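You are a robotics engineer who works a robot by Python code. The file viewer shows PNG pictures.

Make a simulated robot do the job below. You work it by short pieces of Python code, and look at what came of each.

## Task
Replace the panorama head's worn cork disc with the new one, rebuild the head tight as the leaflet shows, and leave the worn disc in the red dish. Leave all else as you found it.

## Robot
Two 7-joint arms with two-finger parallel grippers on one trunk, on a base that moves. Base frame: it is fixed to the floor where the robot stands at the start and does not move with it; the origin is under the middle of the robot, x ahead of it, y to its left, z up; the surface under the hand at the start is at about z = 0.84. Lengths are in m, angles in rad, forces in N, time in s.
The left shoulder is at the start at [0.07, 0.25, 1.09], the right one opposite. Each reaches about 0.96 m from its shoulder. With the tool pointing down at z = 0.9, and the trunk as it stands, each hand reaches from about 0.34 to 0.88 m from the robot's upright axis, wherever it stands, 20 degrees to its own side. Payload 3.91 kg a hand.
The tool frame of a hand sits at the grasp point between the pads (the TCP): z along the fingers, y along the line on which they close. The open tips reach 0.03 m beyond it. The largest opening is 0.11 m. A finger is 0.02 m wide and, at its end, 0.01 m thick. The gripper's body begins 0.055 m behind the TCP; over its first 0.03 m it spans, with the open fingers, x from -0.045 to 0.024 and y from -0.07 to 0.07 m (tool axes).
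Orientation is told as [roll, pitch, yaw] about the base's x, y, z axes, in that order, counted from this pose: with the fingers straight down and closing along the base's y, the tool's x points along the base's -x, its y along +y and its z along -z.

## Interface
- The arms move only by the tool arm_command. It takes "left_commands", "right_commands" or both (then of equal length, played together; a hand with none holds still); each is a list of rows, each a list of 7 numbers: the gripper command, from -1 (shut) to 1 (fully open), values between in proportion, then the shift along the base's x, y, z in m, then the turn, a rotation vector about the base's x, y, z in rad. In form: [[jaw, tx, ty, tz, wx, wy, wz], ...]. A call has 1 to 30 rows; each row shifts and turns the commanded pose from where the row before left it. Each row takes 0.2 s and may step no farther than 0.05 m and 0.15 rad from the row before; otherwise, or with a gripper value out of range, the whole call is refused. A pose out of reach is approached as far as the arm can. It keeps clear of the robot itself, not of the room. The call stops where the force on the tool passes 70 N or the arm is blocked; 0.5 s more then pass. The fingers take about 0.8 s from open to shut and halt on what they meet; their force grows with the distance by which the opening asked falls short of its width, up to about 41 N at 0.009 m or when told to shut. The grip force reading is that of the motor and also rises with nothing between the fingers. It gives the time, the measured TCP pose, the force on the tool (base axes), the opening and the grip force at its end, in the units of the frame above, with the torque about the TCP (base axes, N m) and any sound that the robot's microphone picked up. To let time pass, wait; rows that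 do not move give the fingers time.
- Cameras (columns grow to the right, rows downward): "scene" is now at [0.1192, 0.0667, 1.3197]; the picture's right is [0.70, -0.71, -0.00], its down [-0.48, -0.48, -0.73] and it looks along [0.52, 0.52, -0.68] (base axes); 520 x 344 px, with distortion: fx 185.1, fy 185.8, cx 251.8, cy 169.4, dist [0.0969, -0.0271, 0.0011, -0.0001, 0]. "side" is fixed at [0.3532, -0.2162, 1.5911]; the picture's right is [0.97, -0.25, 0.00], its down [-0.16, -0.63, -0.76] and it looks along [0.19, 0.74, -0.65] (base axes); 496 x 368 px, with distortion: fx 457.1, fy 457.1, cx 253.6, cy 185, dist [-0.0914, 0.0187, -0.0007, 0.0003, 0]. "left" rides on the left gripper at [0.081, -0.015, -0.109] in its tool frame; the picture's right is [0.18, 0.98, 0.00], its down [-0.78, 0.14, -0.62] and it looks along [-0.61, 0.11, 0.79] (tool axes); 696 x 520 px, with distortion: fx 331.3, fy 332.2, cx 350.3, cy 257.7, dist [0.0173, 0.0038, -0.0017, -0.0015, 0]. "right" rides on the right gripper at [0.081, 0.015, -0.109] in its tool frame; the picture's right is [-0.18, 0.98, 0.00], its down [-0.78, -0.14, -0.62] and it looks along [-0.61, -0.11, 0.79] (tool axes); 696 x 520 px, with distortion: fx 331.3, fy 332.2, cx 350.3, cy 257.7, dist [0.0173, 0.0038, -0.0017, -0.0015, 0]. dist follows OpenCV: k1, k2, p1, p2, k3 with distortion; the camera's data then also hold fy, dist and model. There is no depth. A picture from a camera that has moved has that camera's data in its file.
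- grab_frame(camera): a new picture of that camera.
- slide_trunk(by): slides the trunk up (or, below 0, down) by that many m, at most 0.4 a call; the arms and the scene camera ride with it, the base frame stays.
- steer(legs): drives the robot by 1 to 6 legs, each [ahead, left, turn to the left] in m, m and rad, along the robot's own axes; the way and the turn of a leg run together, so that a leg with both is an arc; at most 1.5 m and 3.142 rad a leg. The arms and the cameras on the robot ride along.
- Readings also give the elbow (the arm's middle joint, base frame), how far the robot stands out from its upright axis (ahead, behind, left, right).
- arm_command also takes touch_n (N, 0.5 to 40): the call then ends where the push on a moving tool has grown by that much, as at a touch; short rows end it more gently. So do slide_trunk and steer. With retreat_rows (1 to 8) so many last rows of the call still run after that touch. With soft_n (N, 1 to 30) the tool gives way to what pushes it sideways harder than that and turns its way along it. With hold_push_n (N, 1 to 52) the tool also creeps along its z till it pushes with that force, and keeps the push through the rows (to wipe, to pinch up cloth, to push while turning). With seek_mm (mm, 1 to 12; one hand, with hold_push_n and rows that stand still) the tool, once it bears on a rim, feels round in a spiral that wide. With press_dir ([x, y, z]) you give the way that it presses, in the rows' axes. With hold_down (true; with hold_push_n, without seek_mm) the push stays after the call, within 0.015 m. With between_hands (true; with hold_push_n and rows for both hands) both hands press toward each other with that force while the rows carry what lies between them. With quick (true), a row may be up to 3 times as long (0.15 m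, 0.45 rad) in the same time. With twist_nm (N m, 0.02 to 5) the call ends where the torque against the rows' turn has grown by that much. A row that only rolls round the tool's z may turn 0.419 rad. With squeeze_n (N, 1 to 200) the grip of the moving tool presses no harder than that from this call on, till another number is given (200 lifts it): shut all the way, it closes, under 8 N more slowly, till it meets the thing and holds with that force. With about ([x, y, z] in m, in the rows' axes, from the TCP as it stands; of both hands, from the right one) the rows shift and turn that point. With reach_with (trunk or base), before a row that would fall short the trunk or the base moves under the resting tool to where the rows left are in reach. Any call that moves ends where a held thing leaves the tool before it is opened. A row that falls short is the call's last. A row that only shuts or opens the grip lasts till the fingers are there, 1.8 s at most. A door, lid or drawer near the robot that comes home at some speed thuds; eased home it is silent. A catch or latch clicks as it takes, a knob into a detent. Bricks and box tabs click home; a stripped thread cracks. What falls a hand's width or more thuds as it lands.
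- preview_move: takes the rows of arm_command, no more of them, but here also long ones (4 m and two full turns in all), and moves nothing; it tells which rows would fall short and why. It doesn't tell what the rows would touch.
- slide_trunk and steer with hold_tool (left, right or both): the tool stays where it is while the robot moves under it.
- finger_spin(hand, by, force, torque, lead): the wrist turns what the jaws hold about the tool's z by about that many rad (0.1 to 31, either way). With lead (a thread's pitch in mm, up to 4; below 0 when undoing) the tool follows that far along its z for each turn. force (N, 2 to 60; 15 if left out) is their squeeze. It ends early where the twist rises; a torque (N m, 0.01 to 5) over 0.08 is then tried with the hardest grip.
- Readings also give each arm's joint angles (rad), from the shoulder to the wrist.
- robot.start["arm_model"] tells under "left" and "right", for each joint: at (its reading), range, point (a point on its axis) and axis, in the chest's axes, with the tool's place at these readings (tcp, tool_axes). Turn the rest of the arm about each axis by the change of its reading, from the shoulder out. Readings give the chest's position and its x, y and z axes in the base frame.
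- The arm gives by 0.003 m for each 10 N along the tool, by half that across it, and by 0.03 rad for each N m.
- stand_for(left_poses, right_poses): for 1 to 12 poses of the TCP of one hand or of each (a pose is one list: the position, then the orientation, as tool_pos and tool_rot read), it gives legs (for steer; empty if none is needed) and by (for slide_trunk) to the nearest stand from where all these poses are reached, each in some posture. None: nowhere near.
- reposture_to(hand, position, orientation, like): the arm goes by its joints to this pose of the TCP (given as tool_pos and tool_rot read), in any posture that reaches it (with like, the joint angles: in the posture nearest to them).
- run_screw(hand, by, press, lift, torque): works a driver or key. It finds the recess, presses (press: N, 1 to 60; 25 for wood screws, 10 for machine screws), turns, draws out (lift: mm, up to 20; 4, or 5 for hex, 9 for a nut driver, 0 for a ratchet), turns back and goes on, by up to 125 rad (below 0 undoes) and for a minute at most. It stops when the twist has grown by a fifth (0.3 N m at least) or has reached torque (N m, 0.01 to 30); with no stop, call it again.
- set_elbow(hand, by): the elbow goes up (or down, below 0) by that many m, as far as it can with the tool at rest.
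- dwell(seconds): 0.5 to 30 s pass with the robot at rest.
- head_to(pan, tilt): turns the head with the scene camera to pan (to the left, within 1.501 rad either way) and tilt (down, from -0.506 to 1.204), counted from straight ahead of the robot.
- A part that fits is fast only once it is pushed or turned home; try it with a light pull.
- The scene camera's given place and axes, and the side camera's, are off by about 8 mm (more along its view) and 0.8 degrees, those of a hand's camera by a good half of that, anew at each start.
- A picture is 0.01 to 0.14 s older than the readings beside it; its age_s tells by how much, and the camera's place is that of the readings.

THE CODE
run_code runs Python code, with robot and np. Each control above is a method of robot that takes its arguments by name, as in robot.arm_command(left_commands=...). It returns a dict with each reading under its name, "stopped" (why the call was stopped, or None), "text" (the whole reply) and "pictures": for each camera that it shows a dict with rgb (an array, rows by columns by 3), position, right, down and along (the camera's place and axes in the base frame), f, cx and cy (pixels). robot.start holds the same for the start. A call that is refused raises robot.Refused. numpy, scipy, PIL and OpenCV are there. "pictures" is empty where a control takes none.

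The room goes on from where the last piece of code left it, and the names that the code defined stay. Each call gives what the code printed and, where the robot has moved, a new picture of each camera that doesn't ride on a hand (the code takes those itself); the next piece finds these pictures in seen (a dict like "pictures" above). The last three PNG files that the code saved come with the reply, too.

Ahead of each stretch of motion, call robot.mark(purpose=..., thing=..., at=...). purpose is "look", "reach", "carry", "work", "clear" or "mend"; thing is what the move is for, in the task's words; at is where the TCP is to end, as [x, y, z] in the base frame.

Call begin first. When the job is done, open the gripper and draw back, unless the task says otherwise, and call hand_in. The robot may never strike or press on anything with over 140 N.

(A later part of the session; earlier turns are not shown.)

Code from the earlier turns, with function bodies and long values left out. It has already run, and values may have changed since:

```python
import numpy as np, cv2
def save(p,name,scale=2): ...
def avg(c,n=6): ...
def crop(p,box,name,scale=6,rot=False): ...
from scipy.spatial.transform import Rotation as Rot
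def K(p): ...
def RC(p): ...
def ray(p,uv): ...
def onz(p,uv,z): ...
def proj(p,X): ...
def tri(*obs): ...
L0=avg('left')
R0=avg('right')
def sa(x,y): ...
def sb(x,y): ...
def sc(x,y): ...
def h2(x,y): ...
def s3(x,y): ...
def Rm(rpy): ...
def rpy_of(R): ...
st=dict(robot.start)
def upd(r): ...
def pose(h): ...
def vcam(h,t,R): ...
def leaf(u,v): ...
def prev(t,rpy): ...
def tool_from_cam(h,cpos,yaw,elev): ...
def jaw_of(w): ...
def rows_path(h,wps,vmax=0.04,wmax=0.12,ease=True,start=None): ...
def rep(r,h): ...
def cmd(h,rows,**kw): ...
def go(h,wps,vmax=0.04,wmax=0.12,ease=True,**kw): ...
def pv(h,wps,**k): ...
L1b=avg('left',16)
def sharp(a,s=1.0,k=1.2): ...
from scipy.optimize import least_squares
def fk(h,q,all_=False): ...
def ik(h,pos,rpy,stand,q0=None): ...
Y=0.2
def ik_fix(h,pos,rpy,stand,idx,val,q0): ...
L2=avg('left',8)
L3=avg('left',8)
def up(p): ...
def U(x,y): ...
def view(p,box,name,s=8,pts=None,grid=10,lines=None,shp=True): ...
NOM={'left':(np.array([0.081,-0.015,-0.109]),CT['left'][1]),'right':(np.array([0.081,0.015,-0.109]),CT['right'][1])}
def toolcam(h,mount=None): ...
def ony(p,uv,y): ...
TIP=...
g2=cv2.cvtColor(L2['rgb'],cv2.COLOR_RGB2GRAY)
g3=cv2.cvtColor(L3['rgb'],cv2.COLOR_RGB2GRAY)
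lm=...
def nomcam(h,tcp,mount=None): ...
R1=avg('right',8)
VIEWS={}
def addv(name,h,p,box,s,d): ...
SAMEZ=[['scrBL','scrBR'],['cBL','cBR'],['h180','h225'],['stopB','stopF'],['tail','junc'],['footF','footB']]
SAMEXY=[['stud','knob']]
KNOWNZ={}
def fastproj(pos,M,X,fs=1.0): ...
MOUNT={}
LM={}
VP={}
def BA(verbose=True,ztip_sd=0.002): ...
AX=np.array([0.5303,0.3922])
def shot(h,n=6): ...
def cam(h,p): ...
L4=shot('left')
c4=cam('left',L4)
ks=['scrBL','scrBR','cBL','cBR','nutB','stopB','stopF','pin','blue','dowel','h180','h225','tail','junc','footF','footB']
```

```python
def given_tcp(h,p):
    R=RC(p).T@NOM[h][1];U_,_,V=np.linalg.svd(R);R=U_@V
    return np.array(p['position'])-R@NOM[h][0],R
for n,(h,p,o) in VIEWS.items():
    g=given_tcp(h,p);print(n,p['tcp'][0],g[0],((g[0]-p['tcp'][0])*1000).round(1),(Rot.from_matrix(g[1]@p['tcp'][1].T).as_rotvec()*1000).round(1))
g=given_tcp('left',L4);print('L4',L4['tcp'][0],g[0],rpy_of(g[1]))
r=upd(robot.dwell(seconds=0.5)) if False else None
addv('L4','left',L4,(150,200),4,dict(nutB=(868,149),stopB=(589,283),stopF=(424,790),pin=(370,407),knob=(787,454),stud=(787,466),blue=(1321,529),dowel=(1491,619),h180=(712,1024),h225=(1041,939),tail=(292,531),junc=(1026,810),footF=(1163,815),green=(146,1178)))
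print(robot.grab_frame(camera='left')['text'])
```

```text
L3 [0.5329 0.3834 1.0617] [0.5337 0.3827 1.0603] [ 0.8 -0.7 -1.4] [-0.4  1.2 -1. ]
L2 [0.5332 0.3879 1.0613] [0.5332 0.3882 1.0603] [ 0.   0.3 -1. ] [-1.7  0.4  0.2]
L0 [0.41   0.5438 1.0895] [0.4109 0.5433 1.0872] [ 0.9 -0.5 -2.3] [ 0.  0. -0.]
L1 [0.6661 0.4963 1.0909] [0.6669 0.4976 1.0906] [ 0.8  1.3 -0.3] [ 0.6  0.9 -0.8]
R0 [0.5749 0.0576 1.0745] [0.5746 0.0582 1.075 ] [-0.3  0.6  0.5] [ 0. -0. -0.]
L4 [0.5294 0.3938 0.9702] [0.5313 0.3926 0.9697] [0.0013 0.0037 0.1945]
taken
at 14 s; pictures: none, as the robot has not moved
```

```python
def blend(h,p):
    if 'tcp_read' not in p: p['tcp_read']=p['tcp']
    g=given_tcp(h,p);t,R=p['tcp_read']
    p['tcp']=((t+g[0])/2,Rot.from_rotvec(Rot.from_matrix(g[1]@R.T).as_rotvec()/2).as_matrix()@R)
for n,(h,p,o) in VIEWS.items(): blend(h,p)
def shot(h,n=6):
    p=avg(h,n);p['tcp']=pose(h);blend(h,p);return p
BA(verbose=['stud','knob','pin','h180','h225','stopB','stopF','tail','footF','scrBL','blue','lBR'])
def tcp_of(h,c):
    R=RC(c).T@MOUNT[h][1];return (c['position']-R@MOUNT[h][0]).round(4),rpy_of(R)
print(tcp_of('left',VP['L4']))
c4=VP['L4']
def Uv(box,s,X,Y_): return U(box[0]+X/s-.5,box[1]+Y_/s-.5)
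zk=LM['knob'][2]
for q in [(806,333),(927,408),(641,497),(676,380)]:
    X=onz(c4,Uv((150,200),4,*q),zk);d=X[:2]-LM['knob'][:2];print('lobe',np.linalg.norm(d),np.arctan2(d[1],d[0]))
for q in [(448,600),(560,830),(790,902),(790,262),(980,850)]:
    X=onz(c4,Uv((150,200),4,*q),LM['tail'][2]);print('arm r',np.linalg.norm(X[:2]-LM['knob'][:2]))
```

```text
cost 27.5 L [ 0.0036 -0.0005  0.0057  0.0049 -0.0024  0.0006] sd [0.0004 0.0004 0.001  0.0028 0.002  0.0015]
R [ 0.0059 -0.0011 -0.0021 -0.0063 -0.0051 -0.0027] sd [0.0006 0.0006 0.0012 0.0043 0.0028 0.0023] tip [0.0095 0.0281] [0.0001 0.001 ]
L3 dv [-0.4  0.3  0.3  0.5  0.4 -1.2] rms 0.17 {}
L2 dv [ 0.  -0.   0.  -0.1  0.   0.4] rms 0.13 {}
L0 dv [ 0.   0.   0.2 -0.1 -0.5  0.6] rms 0.27 {}
L1 dv [-0.  -0.1 -0.2 -0.   0.1 -0.2] rms 0.08 {}
R0 dv [-0.   0.1  0.  -0.   0.   0.2] rms 0.17 {}
L4 dv [ 0.4 -0.2 -0.4 -0.2 -0.1  0.2] rms 0.17 {}
[[-0.2, 0.1], [0.0, -0.3], [-0.1, -0.4], [0.3, 0.6]] [[0.0, 0.0], [0.1, 0.4], [-0.1, 0.3], [-0.0, -1.0]]
blue [0.5435 0.3277 0.9238] [0.6 0.4 1.4]
footF [0.5089 0.3366 0.9078] [0.5 0.4 1.4]
h180 [0.4734 0.3807 0.8771] [0.5 0.4 1.4]
h225 [0.4983 0.344  0.8771] [0.6 0.4 1.4]
knob [0.5299 0.3923 0.9223] [0.7 0.4 1.7]
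lBR [0.7648 0.3043 0.8452] [1.3 0.7 1.6]
pin [0.5189 0.4494 0.9163] [0.5 0.4 1.2]
scrBL [0.6179 0.5002 0.8579] [0.9 0.6 1.4]
stopB [0.5622 0.4406 0.8946] [0.6 0.4 1.2]
stopF [0.4818 0.4241 0.8946] [0.5 0.4 1.2]
stud [0.5299 0.3923 0.9191] [0.7 0.4 1.7]
tail [0.5045 0.4581 0.8998] [0.5 0.5 1.2]
(array([0.5307, 0.393 , 0.9695]), array([0.0015, 0.0028, 0.1939]))
lobe 0.018963652531896524 0.2347182662965261
lobe 0.019673109724634076 -0.8425632580888205
lobe 0.019421945961069557 2.2638332229302742
lobe 0.01864139680386096 1.2994089201334484
arm r 0.047718082768765116
arm r 0.0485673254699635
arm r 0.047618421246707454
arm r 0.0482936145443338
arm r 0.04789270859072683
at 14 s; pictures: none, as the robot has not moved
```

```python
AX=np.array([0.5300,0.3923])
EST={}
def setest(h,c):
    t,r=tcp_of(h,c);EST[h]=(t,Rm(r))
def mv(h,wps,vmax=0.04,wmax=0.12,ease=True,pre=None,post=None,**kw):
    rows=rows_path(h,wps,vmax,wmax,ease,start=EST.get(h))
    rows=(pre or [])+rows+(post or [])
    r=cmd(h,rows,**kw);EST[h]=pose(h);return r
setest('left',VP['L4'])
mv('left',[([*AX,0.9345],[0,0,0.23],jaw_of(0.048))],vmax=0.02)
L5=shot('left')
print(L5['tcp'][0],rpy_of(L5['tcp'][1]))
view(L5,(150,140,540,480),'a.png',4,proj(cam('left',L5),[LM[k] for k in ks+['knob']]))
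```

```text
t 15.8 stop None | pos [0.5299, 0.3937, 0.9342] rot [-0.005, 0.0, 0.231] F [-0.2, -0.6, 0.4] T [0.01, 0.0, 0.0] w 0.0481 gf 0.0
    left joints allow a turn about the tool's z of: [4.189, -1.571]
[0.5301 0.3933 0.9341] [-0.005   0.0004  0.2309]
at 16 s; pictures: scene, side, a.png
```

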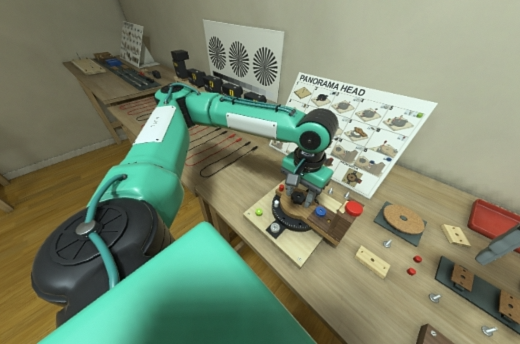

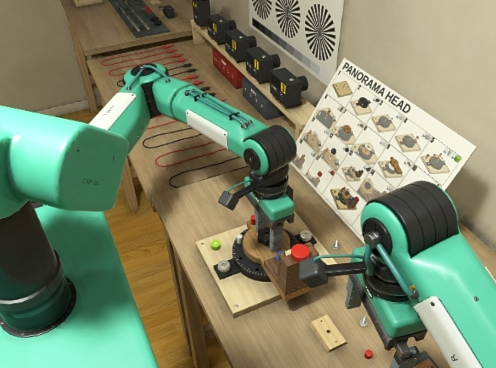

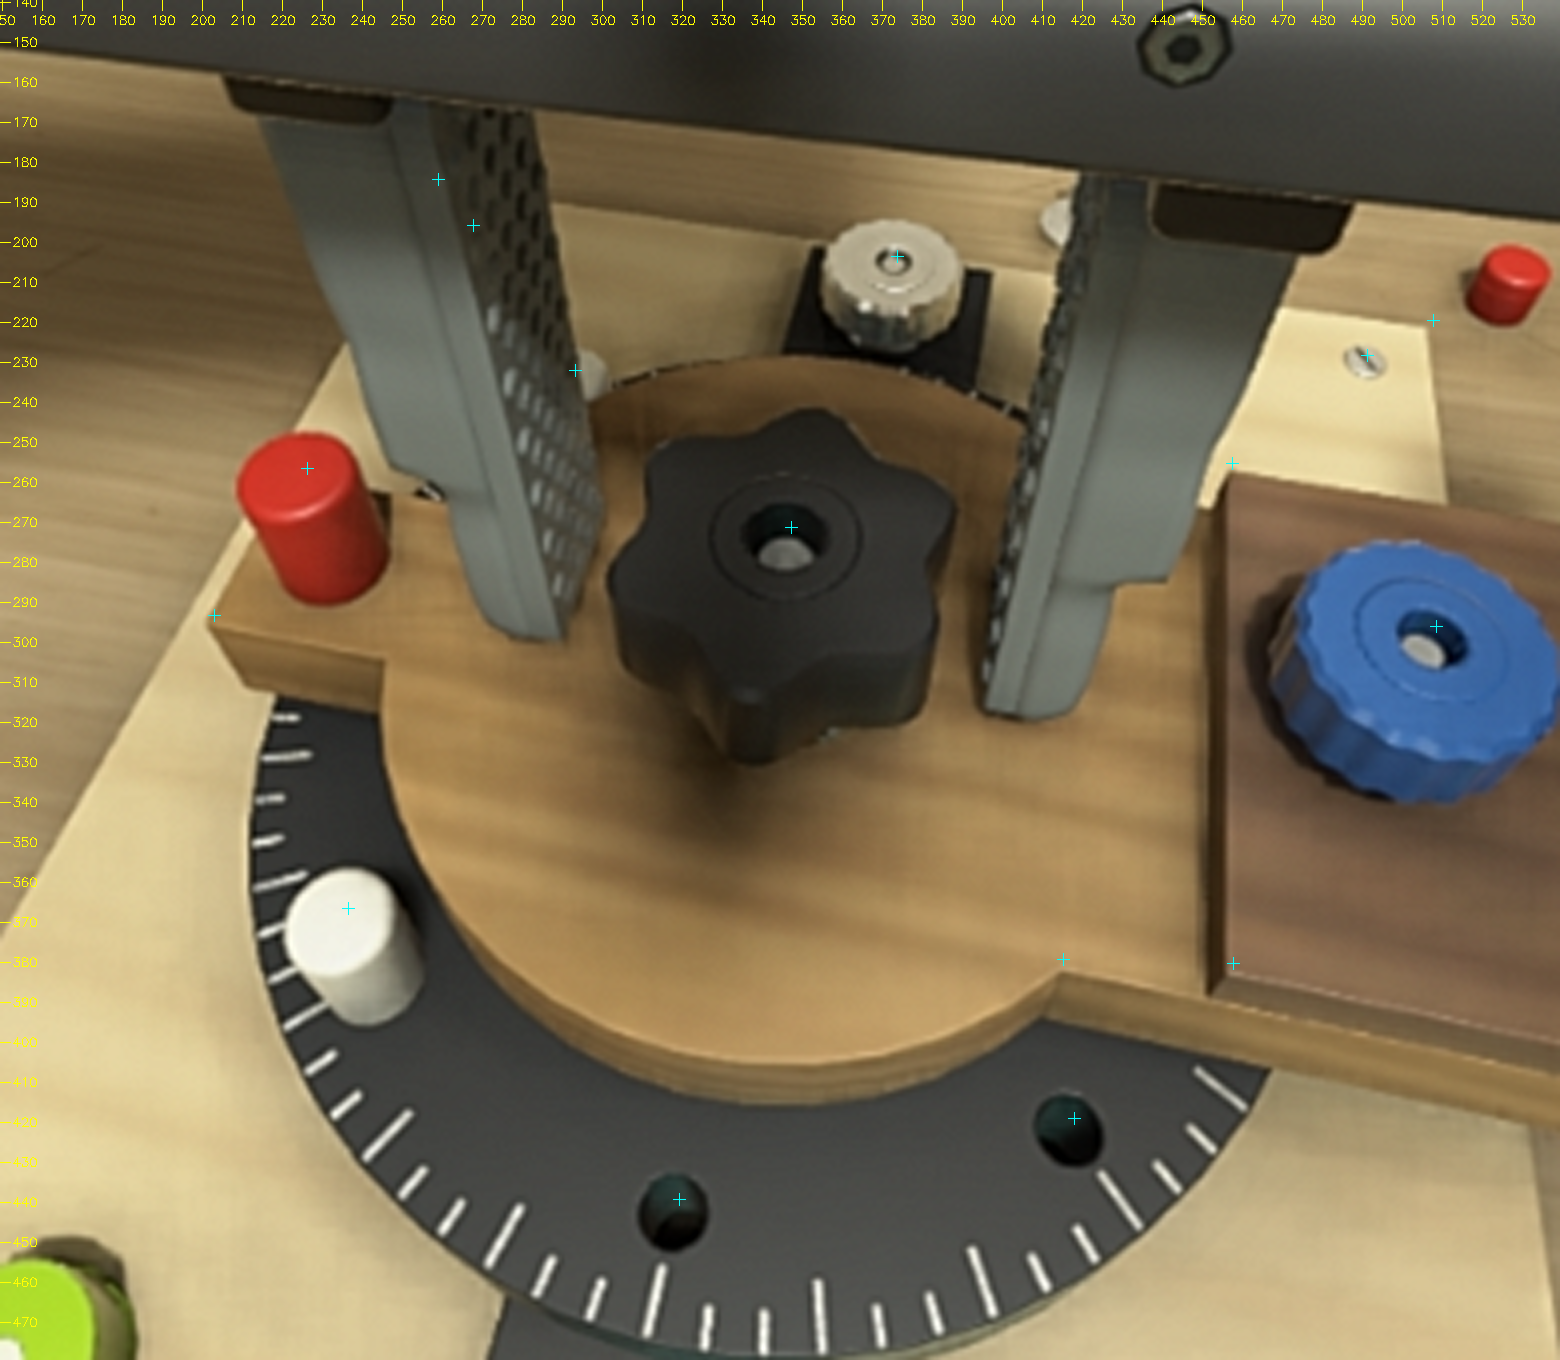

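```python
addv('L5','left',L5,(150,140),4,dict(nutB=(893,261),stopF=(341,922),pin=(297,477),knob=(786,537),blue=(1431,638),h180=(673,1212),h225=(1068,1130),tail=(206,624),junc=(1058,972),footF=(1227,976),footB=(1229,472),scrBR=(1364,361),cBR=(1428,325)))
BA(verbose=['stud','knob','pin','h180','h225','tail'])
print(tcp_of('left',VP['L5']))
```

```text
cost 32.6 L [ 0.0033 -0.0005  0.005   0.0021 -0.0027  0.0002] sd [0.0004 0.0003 0.001  0.0025 0.0018 0.0014]
R [ 0.0056 -0.0011 -0.0028 -0.0087 -0.0047 -0.0018] sd [0.0006 0.0005 0.0012 0.0041 0.0027 0.0022] tip [0.0095 0.0277] [0.0001 0.001 ]
L3 dv [-0.5  0.3  0.3  0.6  0.5 -1.1] rms 0.18 {}
L2 dv [-0.1  0.  -0.   0.1  0.2  0.5] rms 0.15 {}
L0 dv [ 0.   0.   0.3 -0.1 -0.6  0.7] rms 0.26 {}
L1 dv [-0.  -0.1 -0.2  0.   0.2 -0.2] rms 0.09 {}
R0 dv [-0.   0.1 -0.  -0.1  0.1  0.3] rms 0.17 {}
L4 dv [-0.  -0.2 -0.5 -0.1 -0.   0.2] rms 0.16 {}
L5 dv [ 0.8 -0.2  0.1 -0.4 -0.1 -0.3] rms 0.12 {}
[[-0.2, 0.1], [0.0, -0.3], [-0.0, -0.4], [0.4, 0.6]] [[0.0, 0.1], [0.1, 0.5], [-0.1, 0.2], [-0.1, -1.0]]
h180 [0.4728 0.3807 0.8775] [0.5 0.3 1.3]
h225 [0.4977 0.344  0.8775] [0.5 0.3 1.3]
knob [0.5295 0.3923 0.9225] [0.6 0.3 1.3]
pin [0.5183 0.4494 0.9169] [0.5 0.4 1.2]
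stud [0.5294 0.3923 0.9193] [0.6 0.3 1.5]
tail [0.504  0.4581 0.9002] [0.5 0.4 1.2]
(array([0.5309, 0.3931, 0.9342]), array([-0.0054,  0.0004,  0.2305]))
at 16 s; pictures: none, as the robot has not moved
```

```python
AX=np.array([0.5295,0.3923])
cmd('left',[[jaw_of(0.043),-0.0013,-0.0007,0,0.003,0,0]])
robot.mark(purpose='work',thing='star knob',at=[0.5295,0.3923,0.937])
r=upd(robot.finger_spin(hand='left',by=-12.57,force=20,torque=1.2,lead=-1.25));rep(r,'left')
L6=shot('left');print(L6['tcp'][0],rpy_of(L6['tcp'][1]))
view(L6,(150,140,540,480),'a.png',4,proj(cam('left',L6),[LM[k] for k in ks+['knob']]))
```

```text
t 16.7 stop None | pos [0.5289, 0.3926, 0.9338] rot [0.007, 0.001, 0.231] F [-0.1, -0.1, -0.1] T [-0.02, 0.02, 0.02] w 0.0432 gf 0.1
    left joints allow a turn about the tool's z of: [4.363, -1.571]
t 72.8 stop None | pos [0.5283, 0.3917, 0.9376] rot [0.005, 0.009, 0.239] F [0.0, 0.3, 0.5] T [0.02, 0.02, 0.0] w 0.054 gf 0.0
    fingers rolled: -12.566 / strokes: 5
[0.5284 0.3921 0.9378] [0.0047 0.0086 0.2397]
at 73 s; pictures: scene, side, a.png
```

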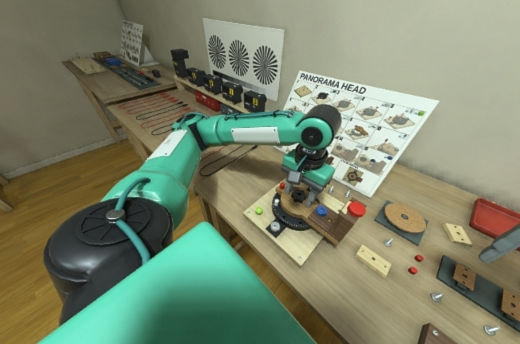

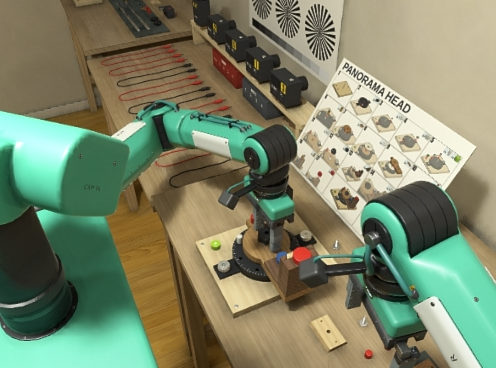

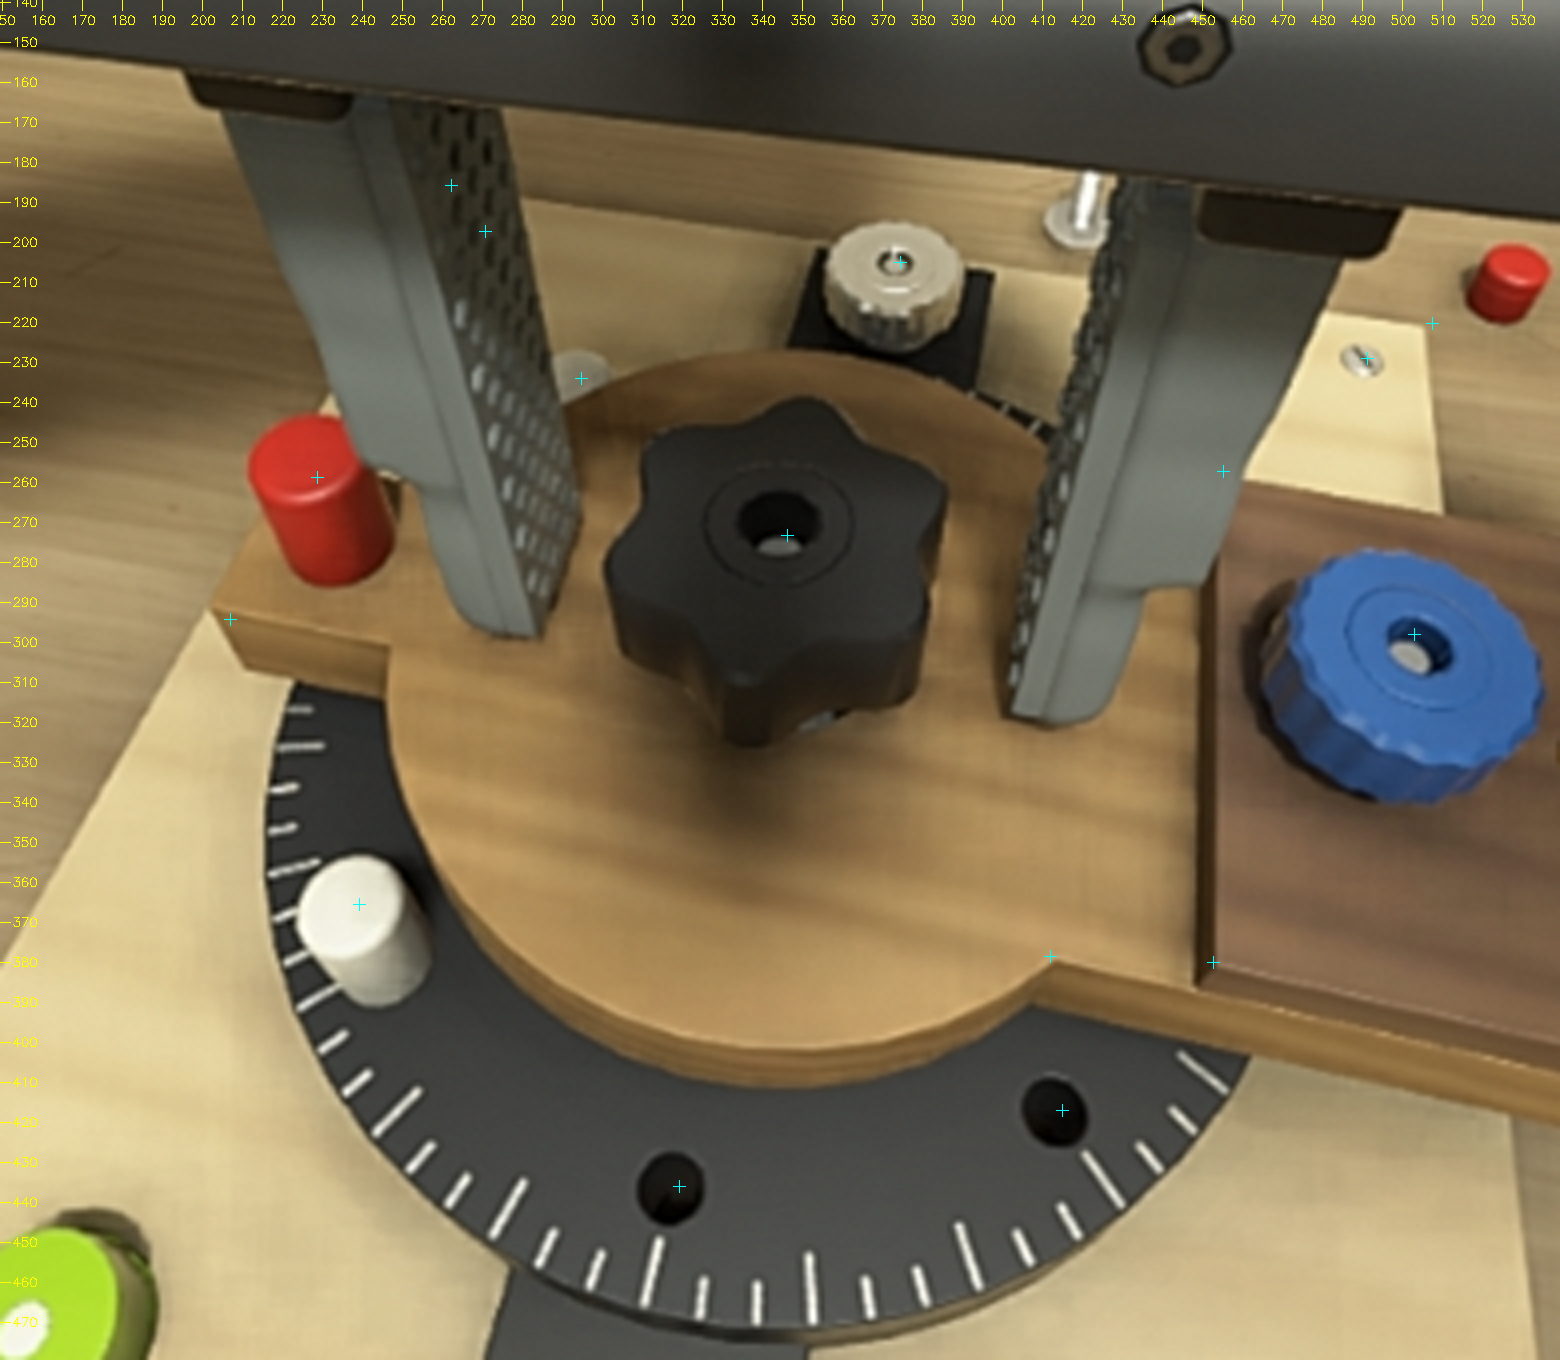

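```python
def pnp(h,p,box,s,d,sdp=0.0006,sdr=0.0012,lm=None):
    lm=lm or LM
    t0,R0_=p['tcp'];ks_=list(d);uv=np.array([Uv(box,s,*d[k]) for k in ks_]);X=np.array([lm[k] for k in ks_]);m=MOUNT[h]
    def f(x):
        R=Rot.from_rotvec(x[3:]).as_matrix()@R0_;t=t0+x[:3]
        return np.r_[(fastproj(t+R@m[0],m[1]@R.T,X)-uv).ravel()/.35,x[:3]/sdp,x[3:]/sdr]
    s_=least_squares(f,np.zeros(6),x_scale=.001);x=s_.x
    c=nomcam(h,(t0+x[:3],Rot.from_rotvec(x[3:]).as_matrix()@R0_),m)
    print('pnp d',(x*1000).round(1),'res',(s_.fun[:-6]*.35).round(1),'tcp',*tcp_of(h,c));return c
def onaxis(c,uv,xy):
    d=ray(c,uv);o=np.array(c['position']);s=((np.array(xy)-o[:2])@d[:2])/(d[:2]@d[:2]);return o+s*d
c6=pnp('left',L6,(150,140),4,dict(nutB=(896,263),stopF=(352,904),h180=(670,1188),h225=(1055,1111),scrBR=(1362,360),cBR=(1425,325),stopB=(577,376)))
print('knob',onaxis(c6,Uv((150,140),4,779,523),AX),'before',LM['knob'])
print('pin',onaxis(c6,Uv((150,140),4,306,459),LM['pin'][:2]),LM['pin'])
print('blue',onaxis(c6,Uv((150,140),4,1420,648),LM['blue'][:2]),LM['blue'])
print(st['left_elbow'],st['left_joint angles'],st['chest position'])
```

```text
pnp d [ 0.3 -0.7  0.  -1.1 -1.   0.2] res [ 0.1  0.1  0.1 -0.2 -0.2  0.4  0.1  0.  -0.   0.1 -0.5  0.1  0.3 -0.6] tcp [0.5287 0.3914 0.9379] [0.0034 0.008  0.2399]
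knob [0.5295 0.3924 0.9248] before [0.5295 0.3923 0.9225]
pin [0.5186 0.4492 0.9201] [0.5183 0.4494 0.9169]
blue [0.5425 0.3261 0.9235] [0.5431 0.3277 0.924 ]
[0.3569, 0.6976, 1.0131] [1.272, 0.869, -1.073, 2.248, 1.588, -1.902, 1.37] [0.1473, 0.0984, 1.0818]
at 73 s; pictures: none, as the robot has not moved
```

```python
robot.mark(purpose='work',thing='star knob',at=[0.5295,0.3923,0.941])
r=upd(robot.finger_spin(hand='left',by=-18.85,force=15,torque=0.6,lead=-1.25));rep(r,'left')
print(st['left_elbow'],st['left_joint angles'],st['chest position'])
L7=shot('left');print(L7['tcp'][0],rpy_of(L7['tcp'][1]))
view(L7,(150,140,540,480),'a.png',4,proj(cam('left',L7),[LM[k] for k in ks+['knob']]))
```

```text
t 150.6 stop it has come off its thread and is still held | pos [0.5278, 0.3915, 0.9522] rot [0.013, 0.004, 1.482] F [0.4, -1.1, 0.9] T [0.01, 0.01, 0.02] w 0.0348 gf 12.4
    fingers rolled: -16.93 / strokes: 6 / stopped: it has come off its thread and is still held
[0.3537, 0.7085, 1.0598] [1.435, 0.909, -1.234, 2.241, 1.656, -1.803, 2.606] [0.1473, 0.099, 1.0864]
[0.5284 0.3922 0.9516] [0.0115 0.0042 1.482 ]
at 151 s; pictures: scene, side, a.png
```

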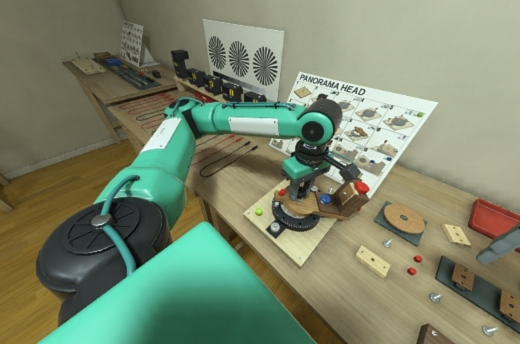

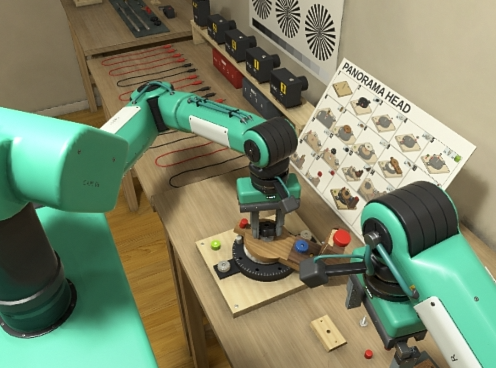

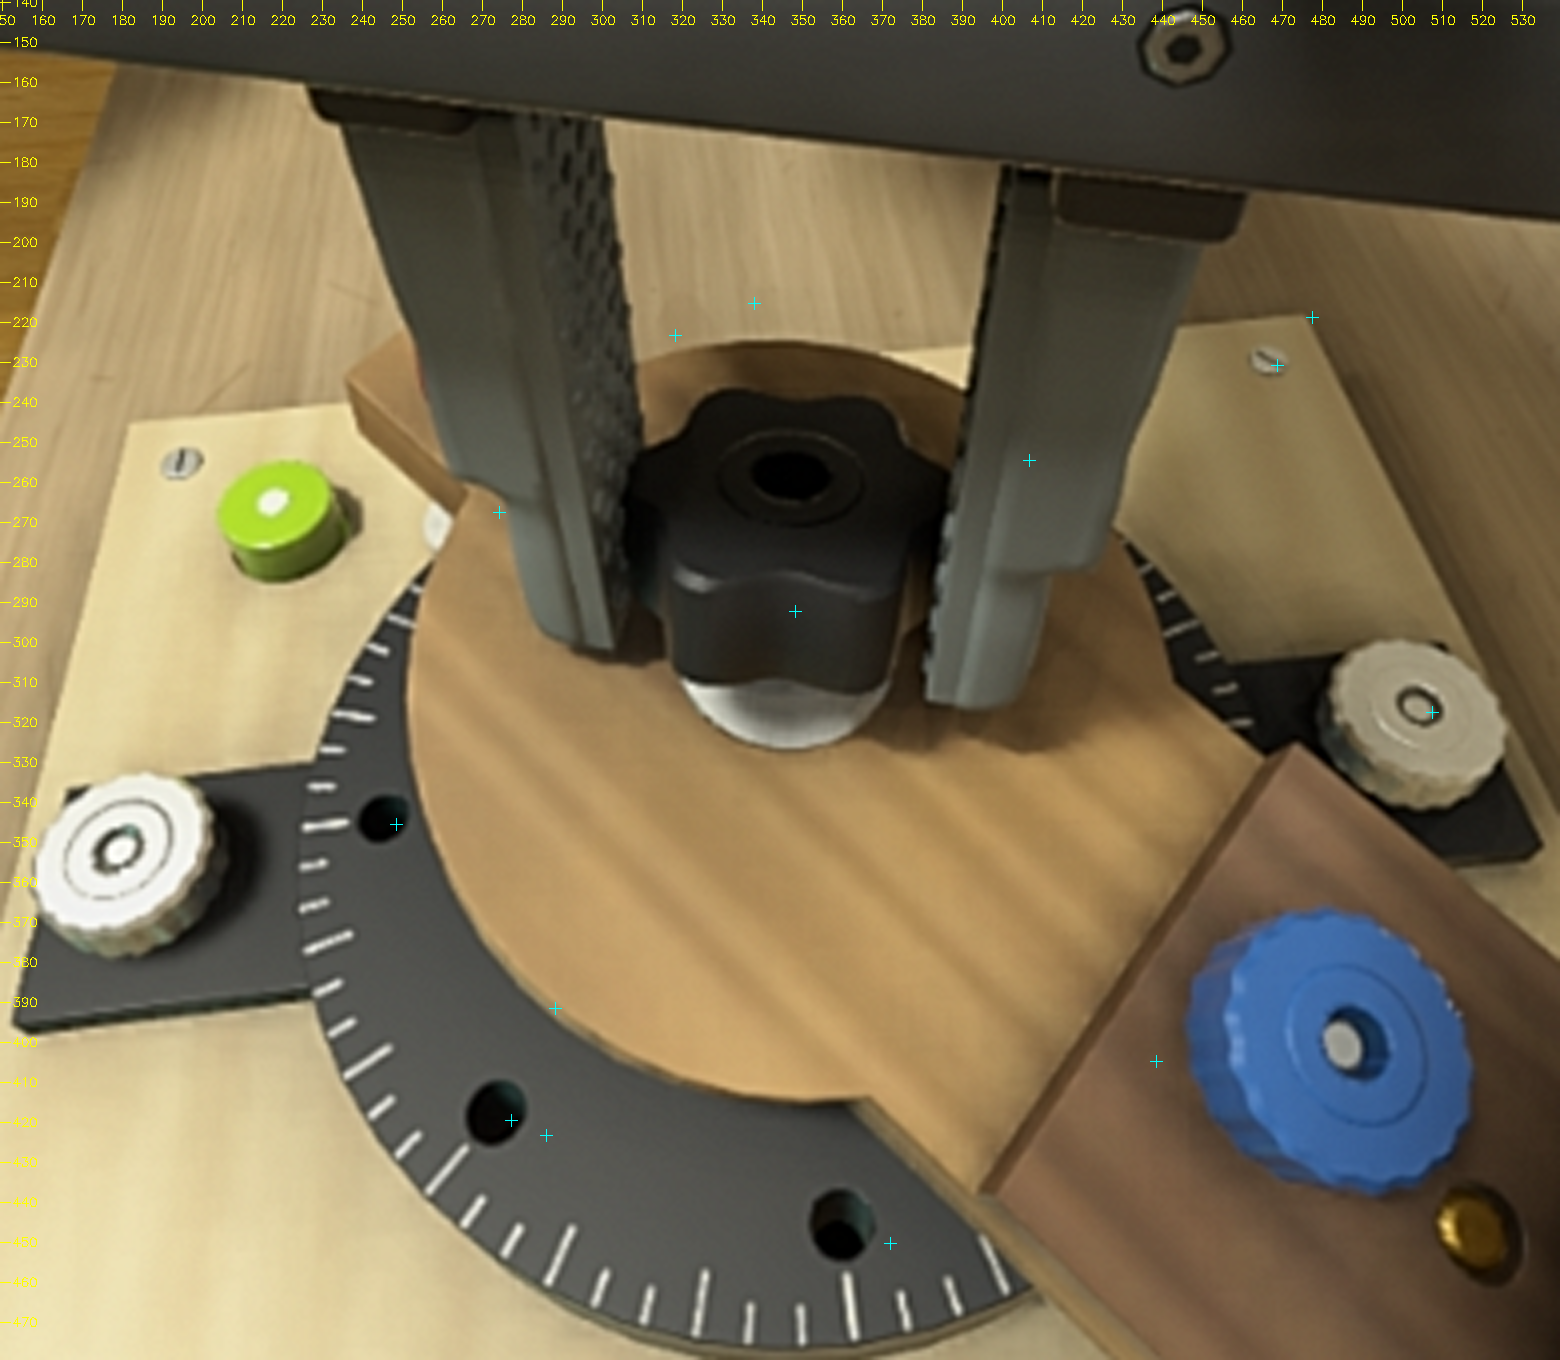

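```python
S2=avg('side',10);C2=avg('scene',10)
crop(S2,(185,170,385,330),'a.png',7.5)
crop(C2,(240,140,400,270),'b.png',9)
crop(L7,(0,0,696,520),'c.png',2.2,True)
```

```text
at 151 s; pictures: a.png, b.png, c.png
```

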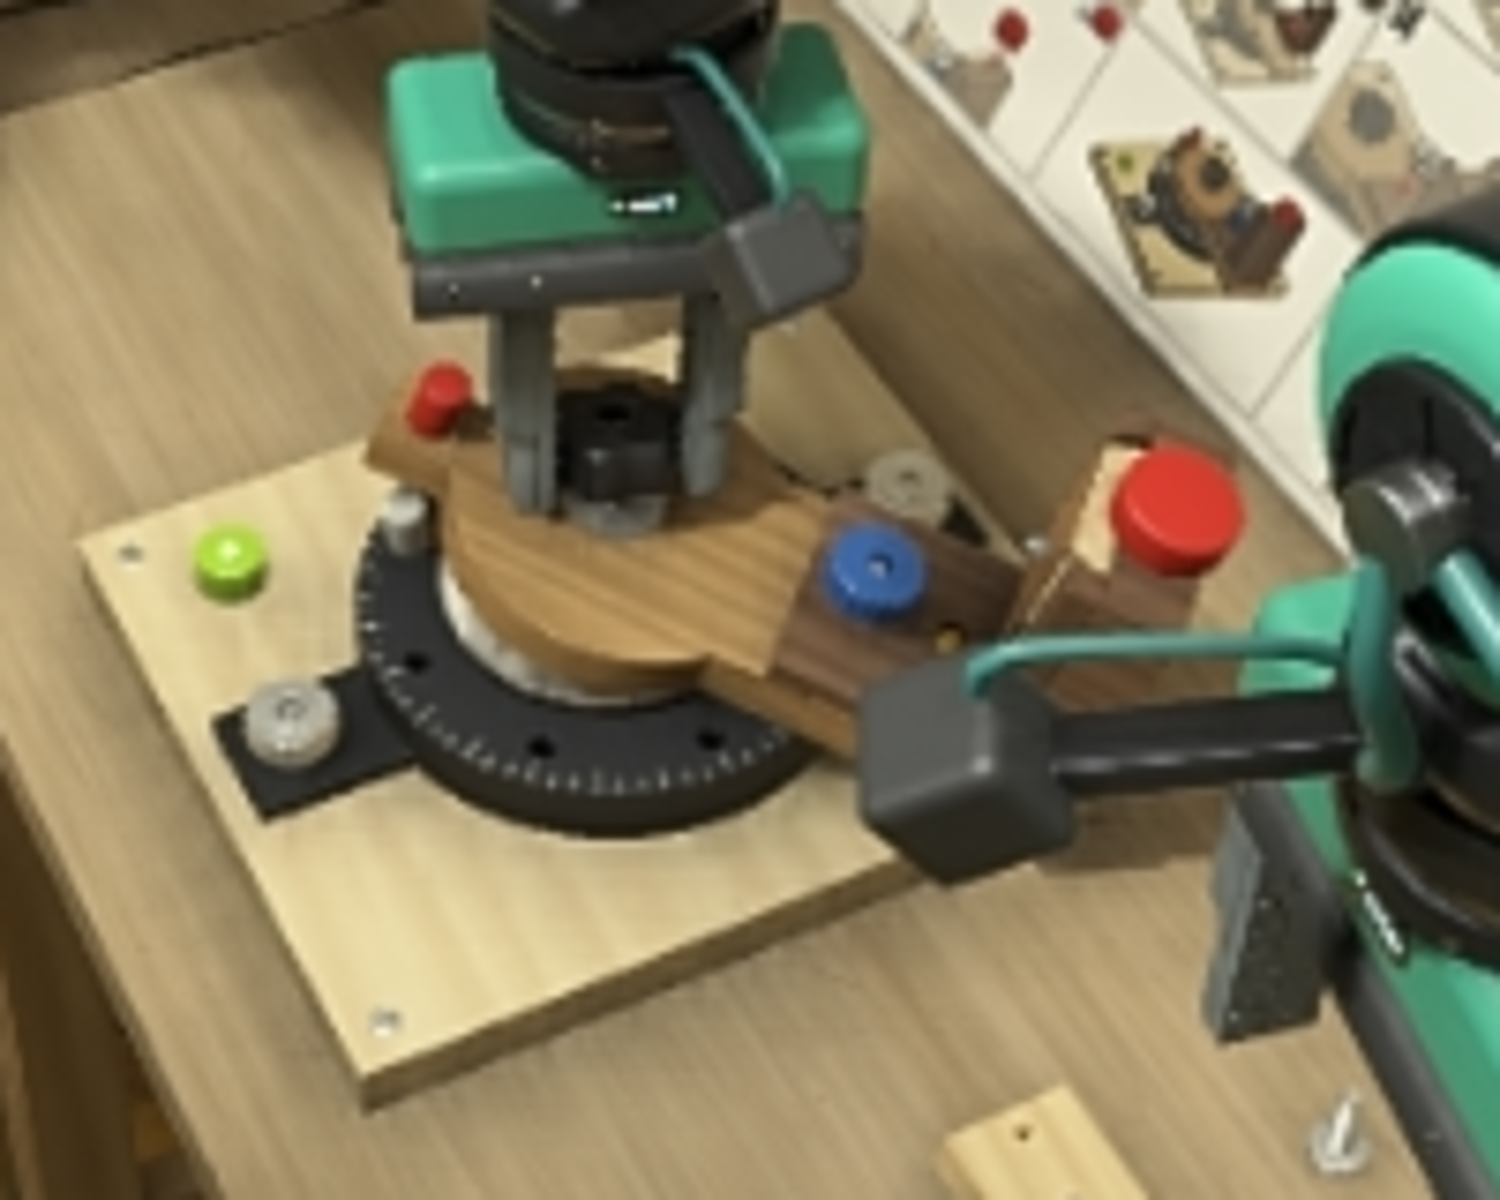

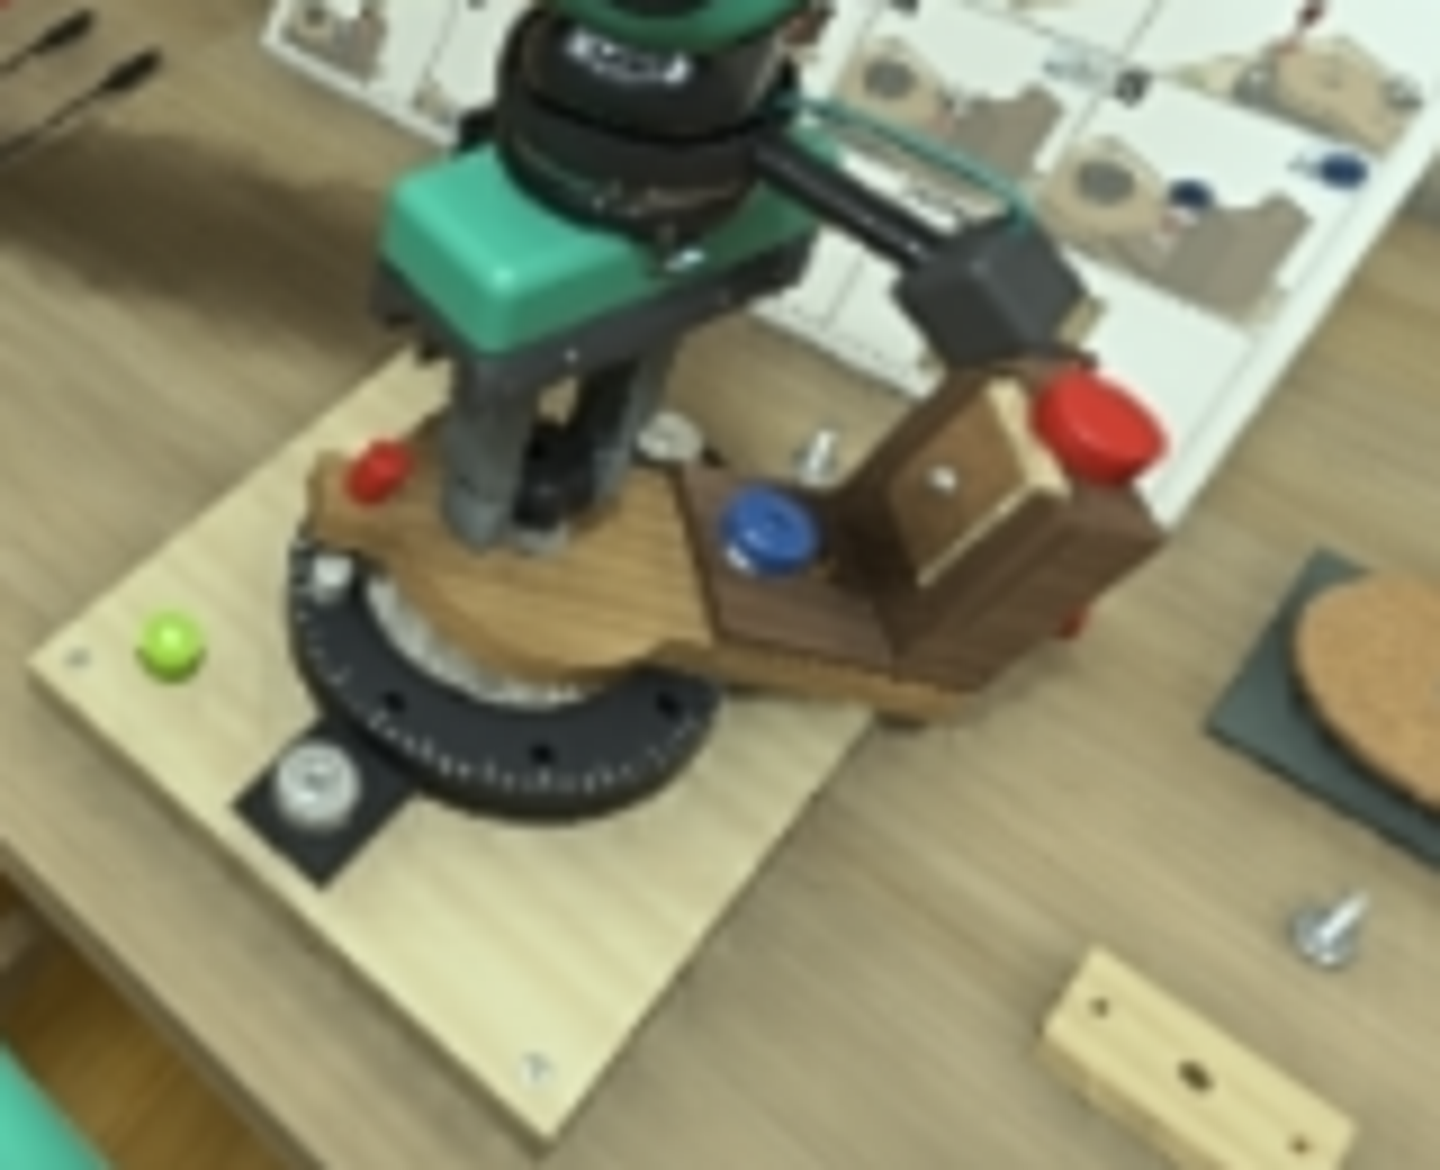

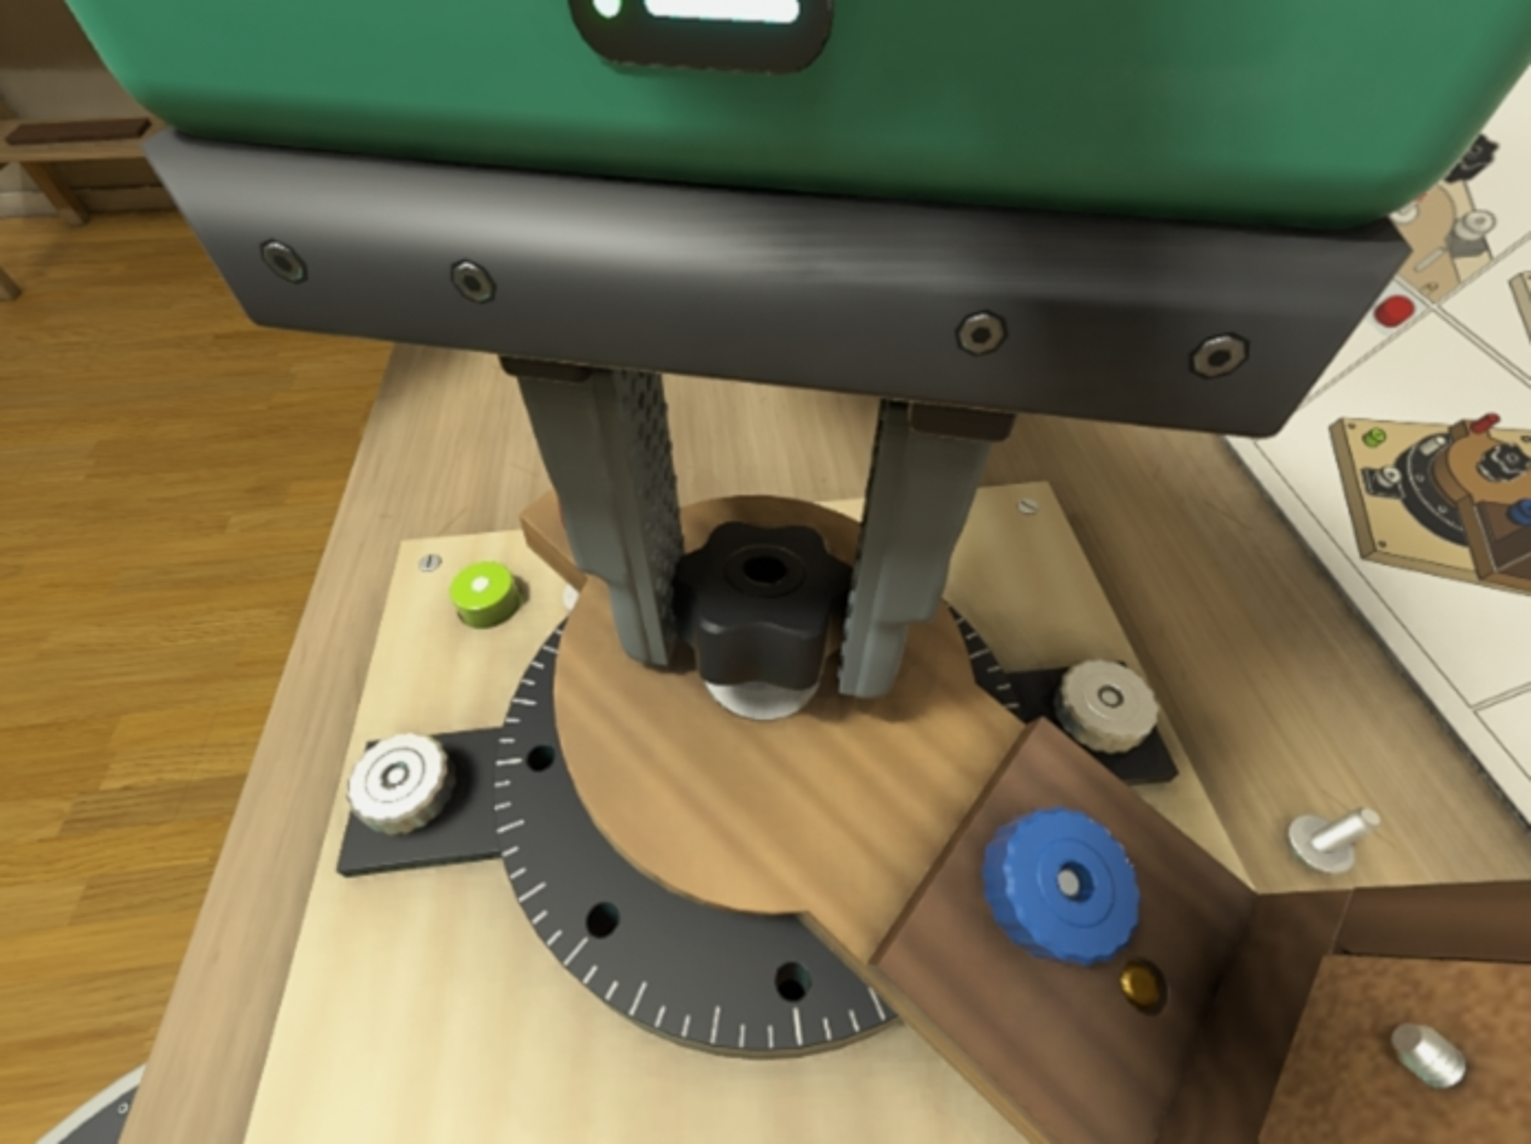

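```python
addv('L7','left',L7,(150,140),4,dict(nutB=(1417,706),h180=(383,818),h225=(496,1112),h270=(842,1225),scrBL=(1268,360),cBL=(1309,314),green=(273,502),scrFL=(181,463),cFL=(130,425),nutF=(120,849)))
addv('L0','left',L0,(390,230),5.5,dict(nutF=(826,988),scrFL=(270,1111),cFL=(209,1198)))
addv('L6','left',L6,(150,140),4,dict(nutB=(896,263),stopF=(352,904),h180=(670,1188),h225=(1055,1111),scrBR=(1362,360),cBR=(1425,325)))
SAMEZ[0]=['scrBL','scrBR','scrFL'];SAMEZ[1]=['cBL','cBR','cFL'];SAMEZ.append(['nutB','nutF'])
BA(verbose=['stud','knob','pin','h180','h225','tail','nutF','nutB','cFL'])
R2=shot('right')
crop(R2,(0,0,696,520),'a.png',2.2,True)
view(L3,(440,290,630,500),'b.png',7)
view(L0,(560,160,696,350),'c.png',7)
```

```text
cost 43.8 L [ 0.0033 -0.0006  0.0044  0.0005 -0.0034 -0.0003] sd [0.0003 0.0003 0.0009 0.0018 0.0015 0.0012]
R [ 0.0052 -0.0015 -0.0034 -0.0122 -0.0062 -0.0017] sd [0.0006 0.0005 0.0011 0.0039 0.0025 0.0022] tip [0.0095 0.0274] [0.0001 0.001 ]
L3 dv [-0.7  0.5  0.2  0.9  0.5 -1.1] rms 0.2 {}
L2 dv [-0.2  0.2 -0.1  0.3  0.3  0.5] rms 0.15 {}
L0 dv [ 0.1 -0.1  0.5 -0.5 -0.7  0.8] rms 0.26 {}
L1 dv [-0.  -0.2 -0.3  0.   0.2 -0.2] rms 0.09 {}
R0 dv [-0.1  0.1 -0.  -0.   0.1  0.3] rms 0.19 {}
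L4 dv [-0.3  0.  -0.5  0.   0.2  0.2] rms 0.16 {}
L5 dv [ 0.5  0.   0.2 -0.2  0.  -0.3] rms 0.13 {}
L7 dv [ 0.9 -0.  -0.2 -0.2 -0.1 -0.1] rms 0.18 {}
L6 dv [ 0.  -0.5  0.2 -0.4 -0.4  0.1] rms 0.15 {}
[[-0.4, 0.2], [-0.1, -0.2], [0.3, -0.2], [0.7, 0.8]] [[-0.0, 0.1], [0.1, 0.5], [-0.1, 0.2], [-0.1, -1.0]]
cFL [0.3914 0.4658 0.8586] [0.4 0.5 1.1]
h180 [0.4721 0.3807 0.879 ] [0.3 0.3 1.1]
h225 [0.4969 0.3442 0.879 ] [0.3 0.3 1.1]
knob [0.5288 0.3923 0.9234] [0.5 0.3 1.3]
nutB [0.6211 0.4113 0.8787] [0.5 0.3 1.1]
nutF [0.4361 0.3733 0.8787] [0.4 0.4 1.1]
pin [0.5176 0.4493 0.9178] [0.4 0.4 1.1]
stud [0.5287 0.3923 0.9202] [0.5 0.3 1.4]
tail [0.5033 0.458  0.9013] [0.3 0.4 1.1]
at 151 s; pictures: a.png, b.png, c.png
```

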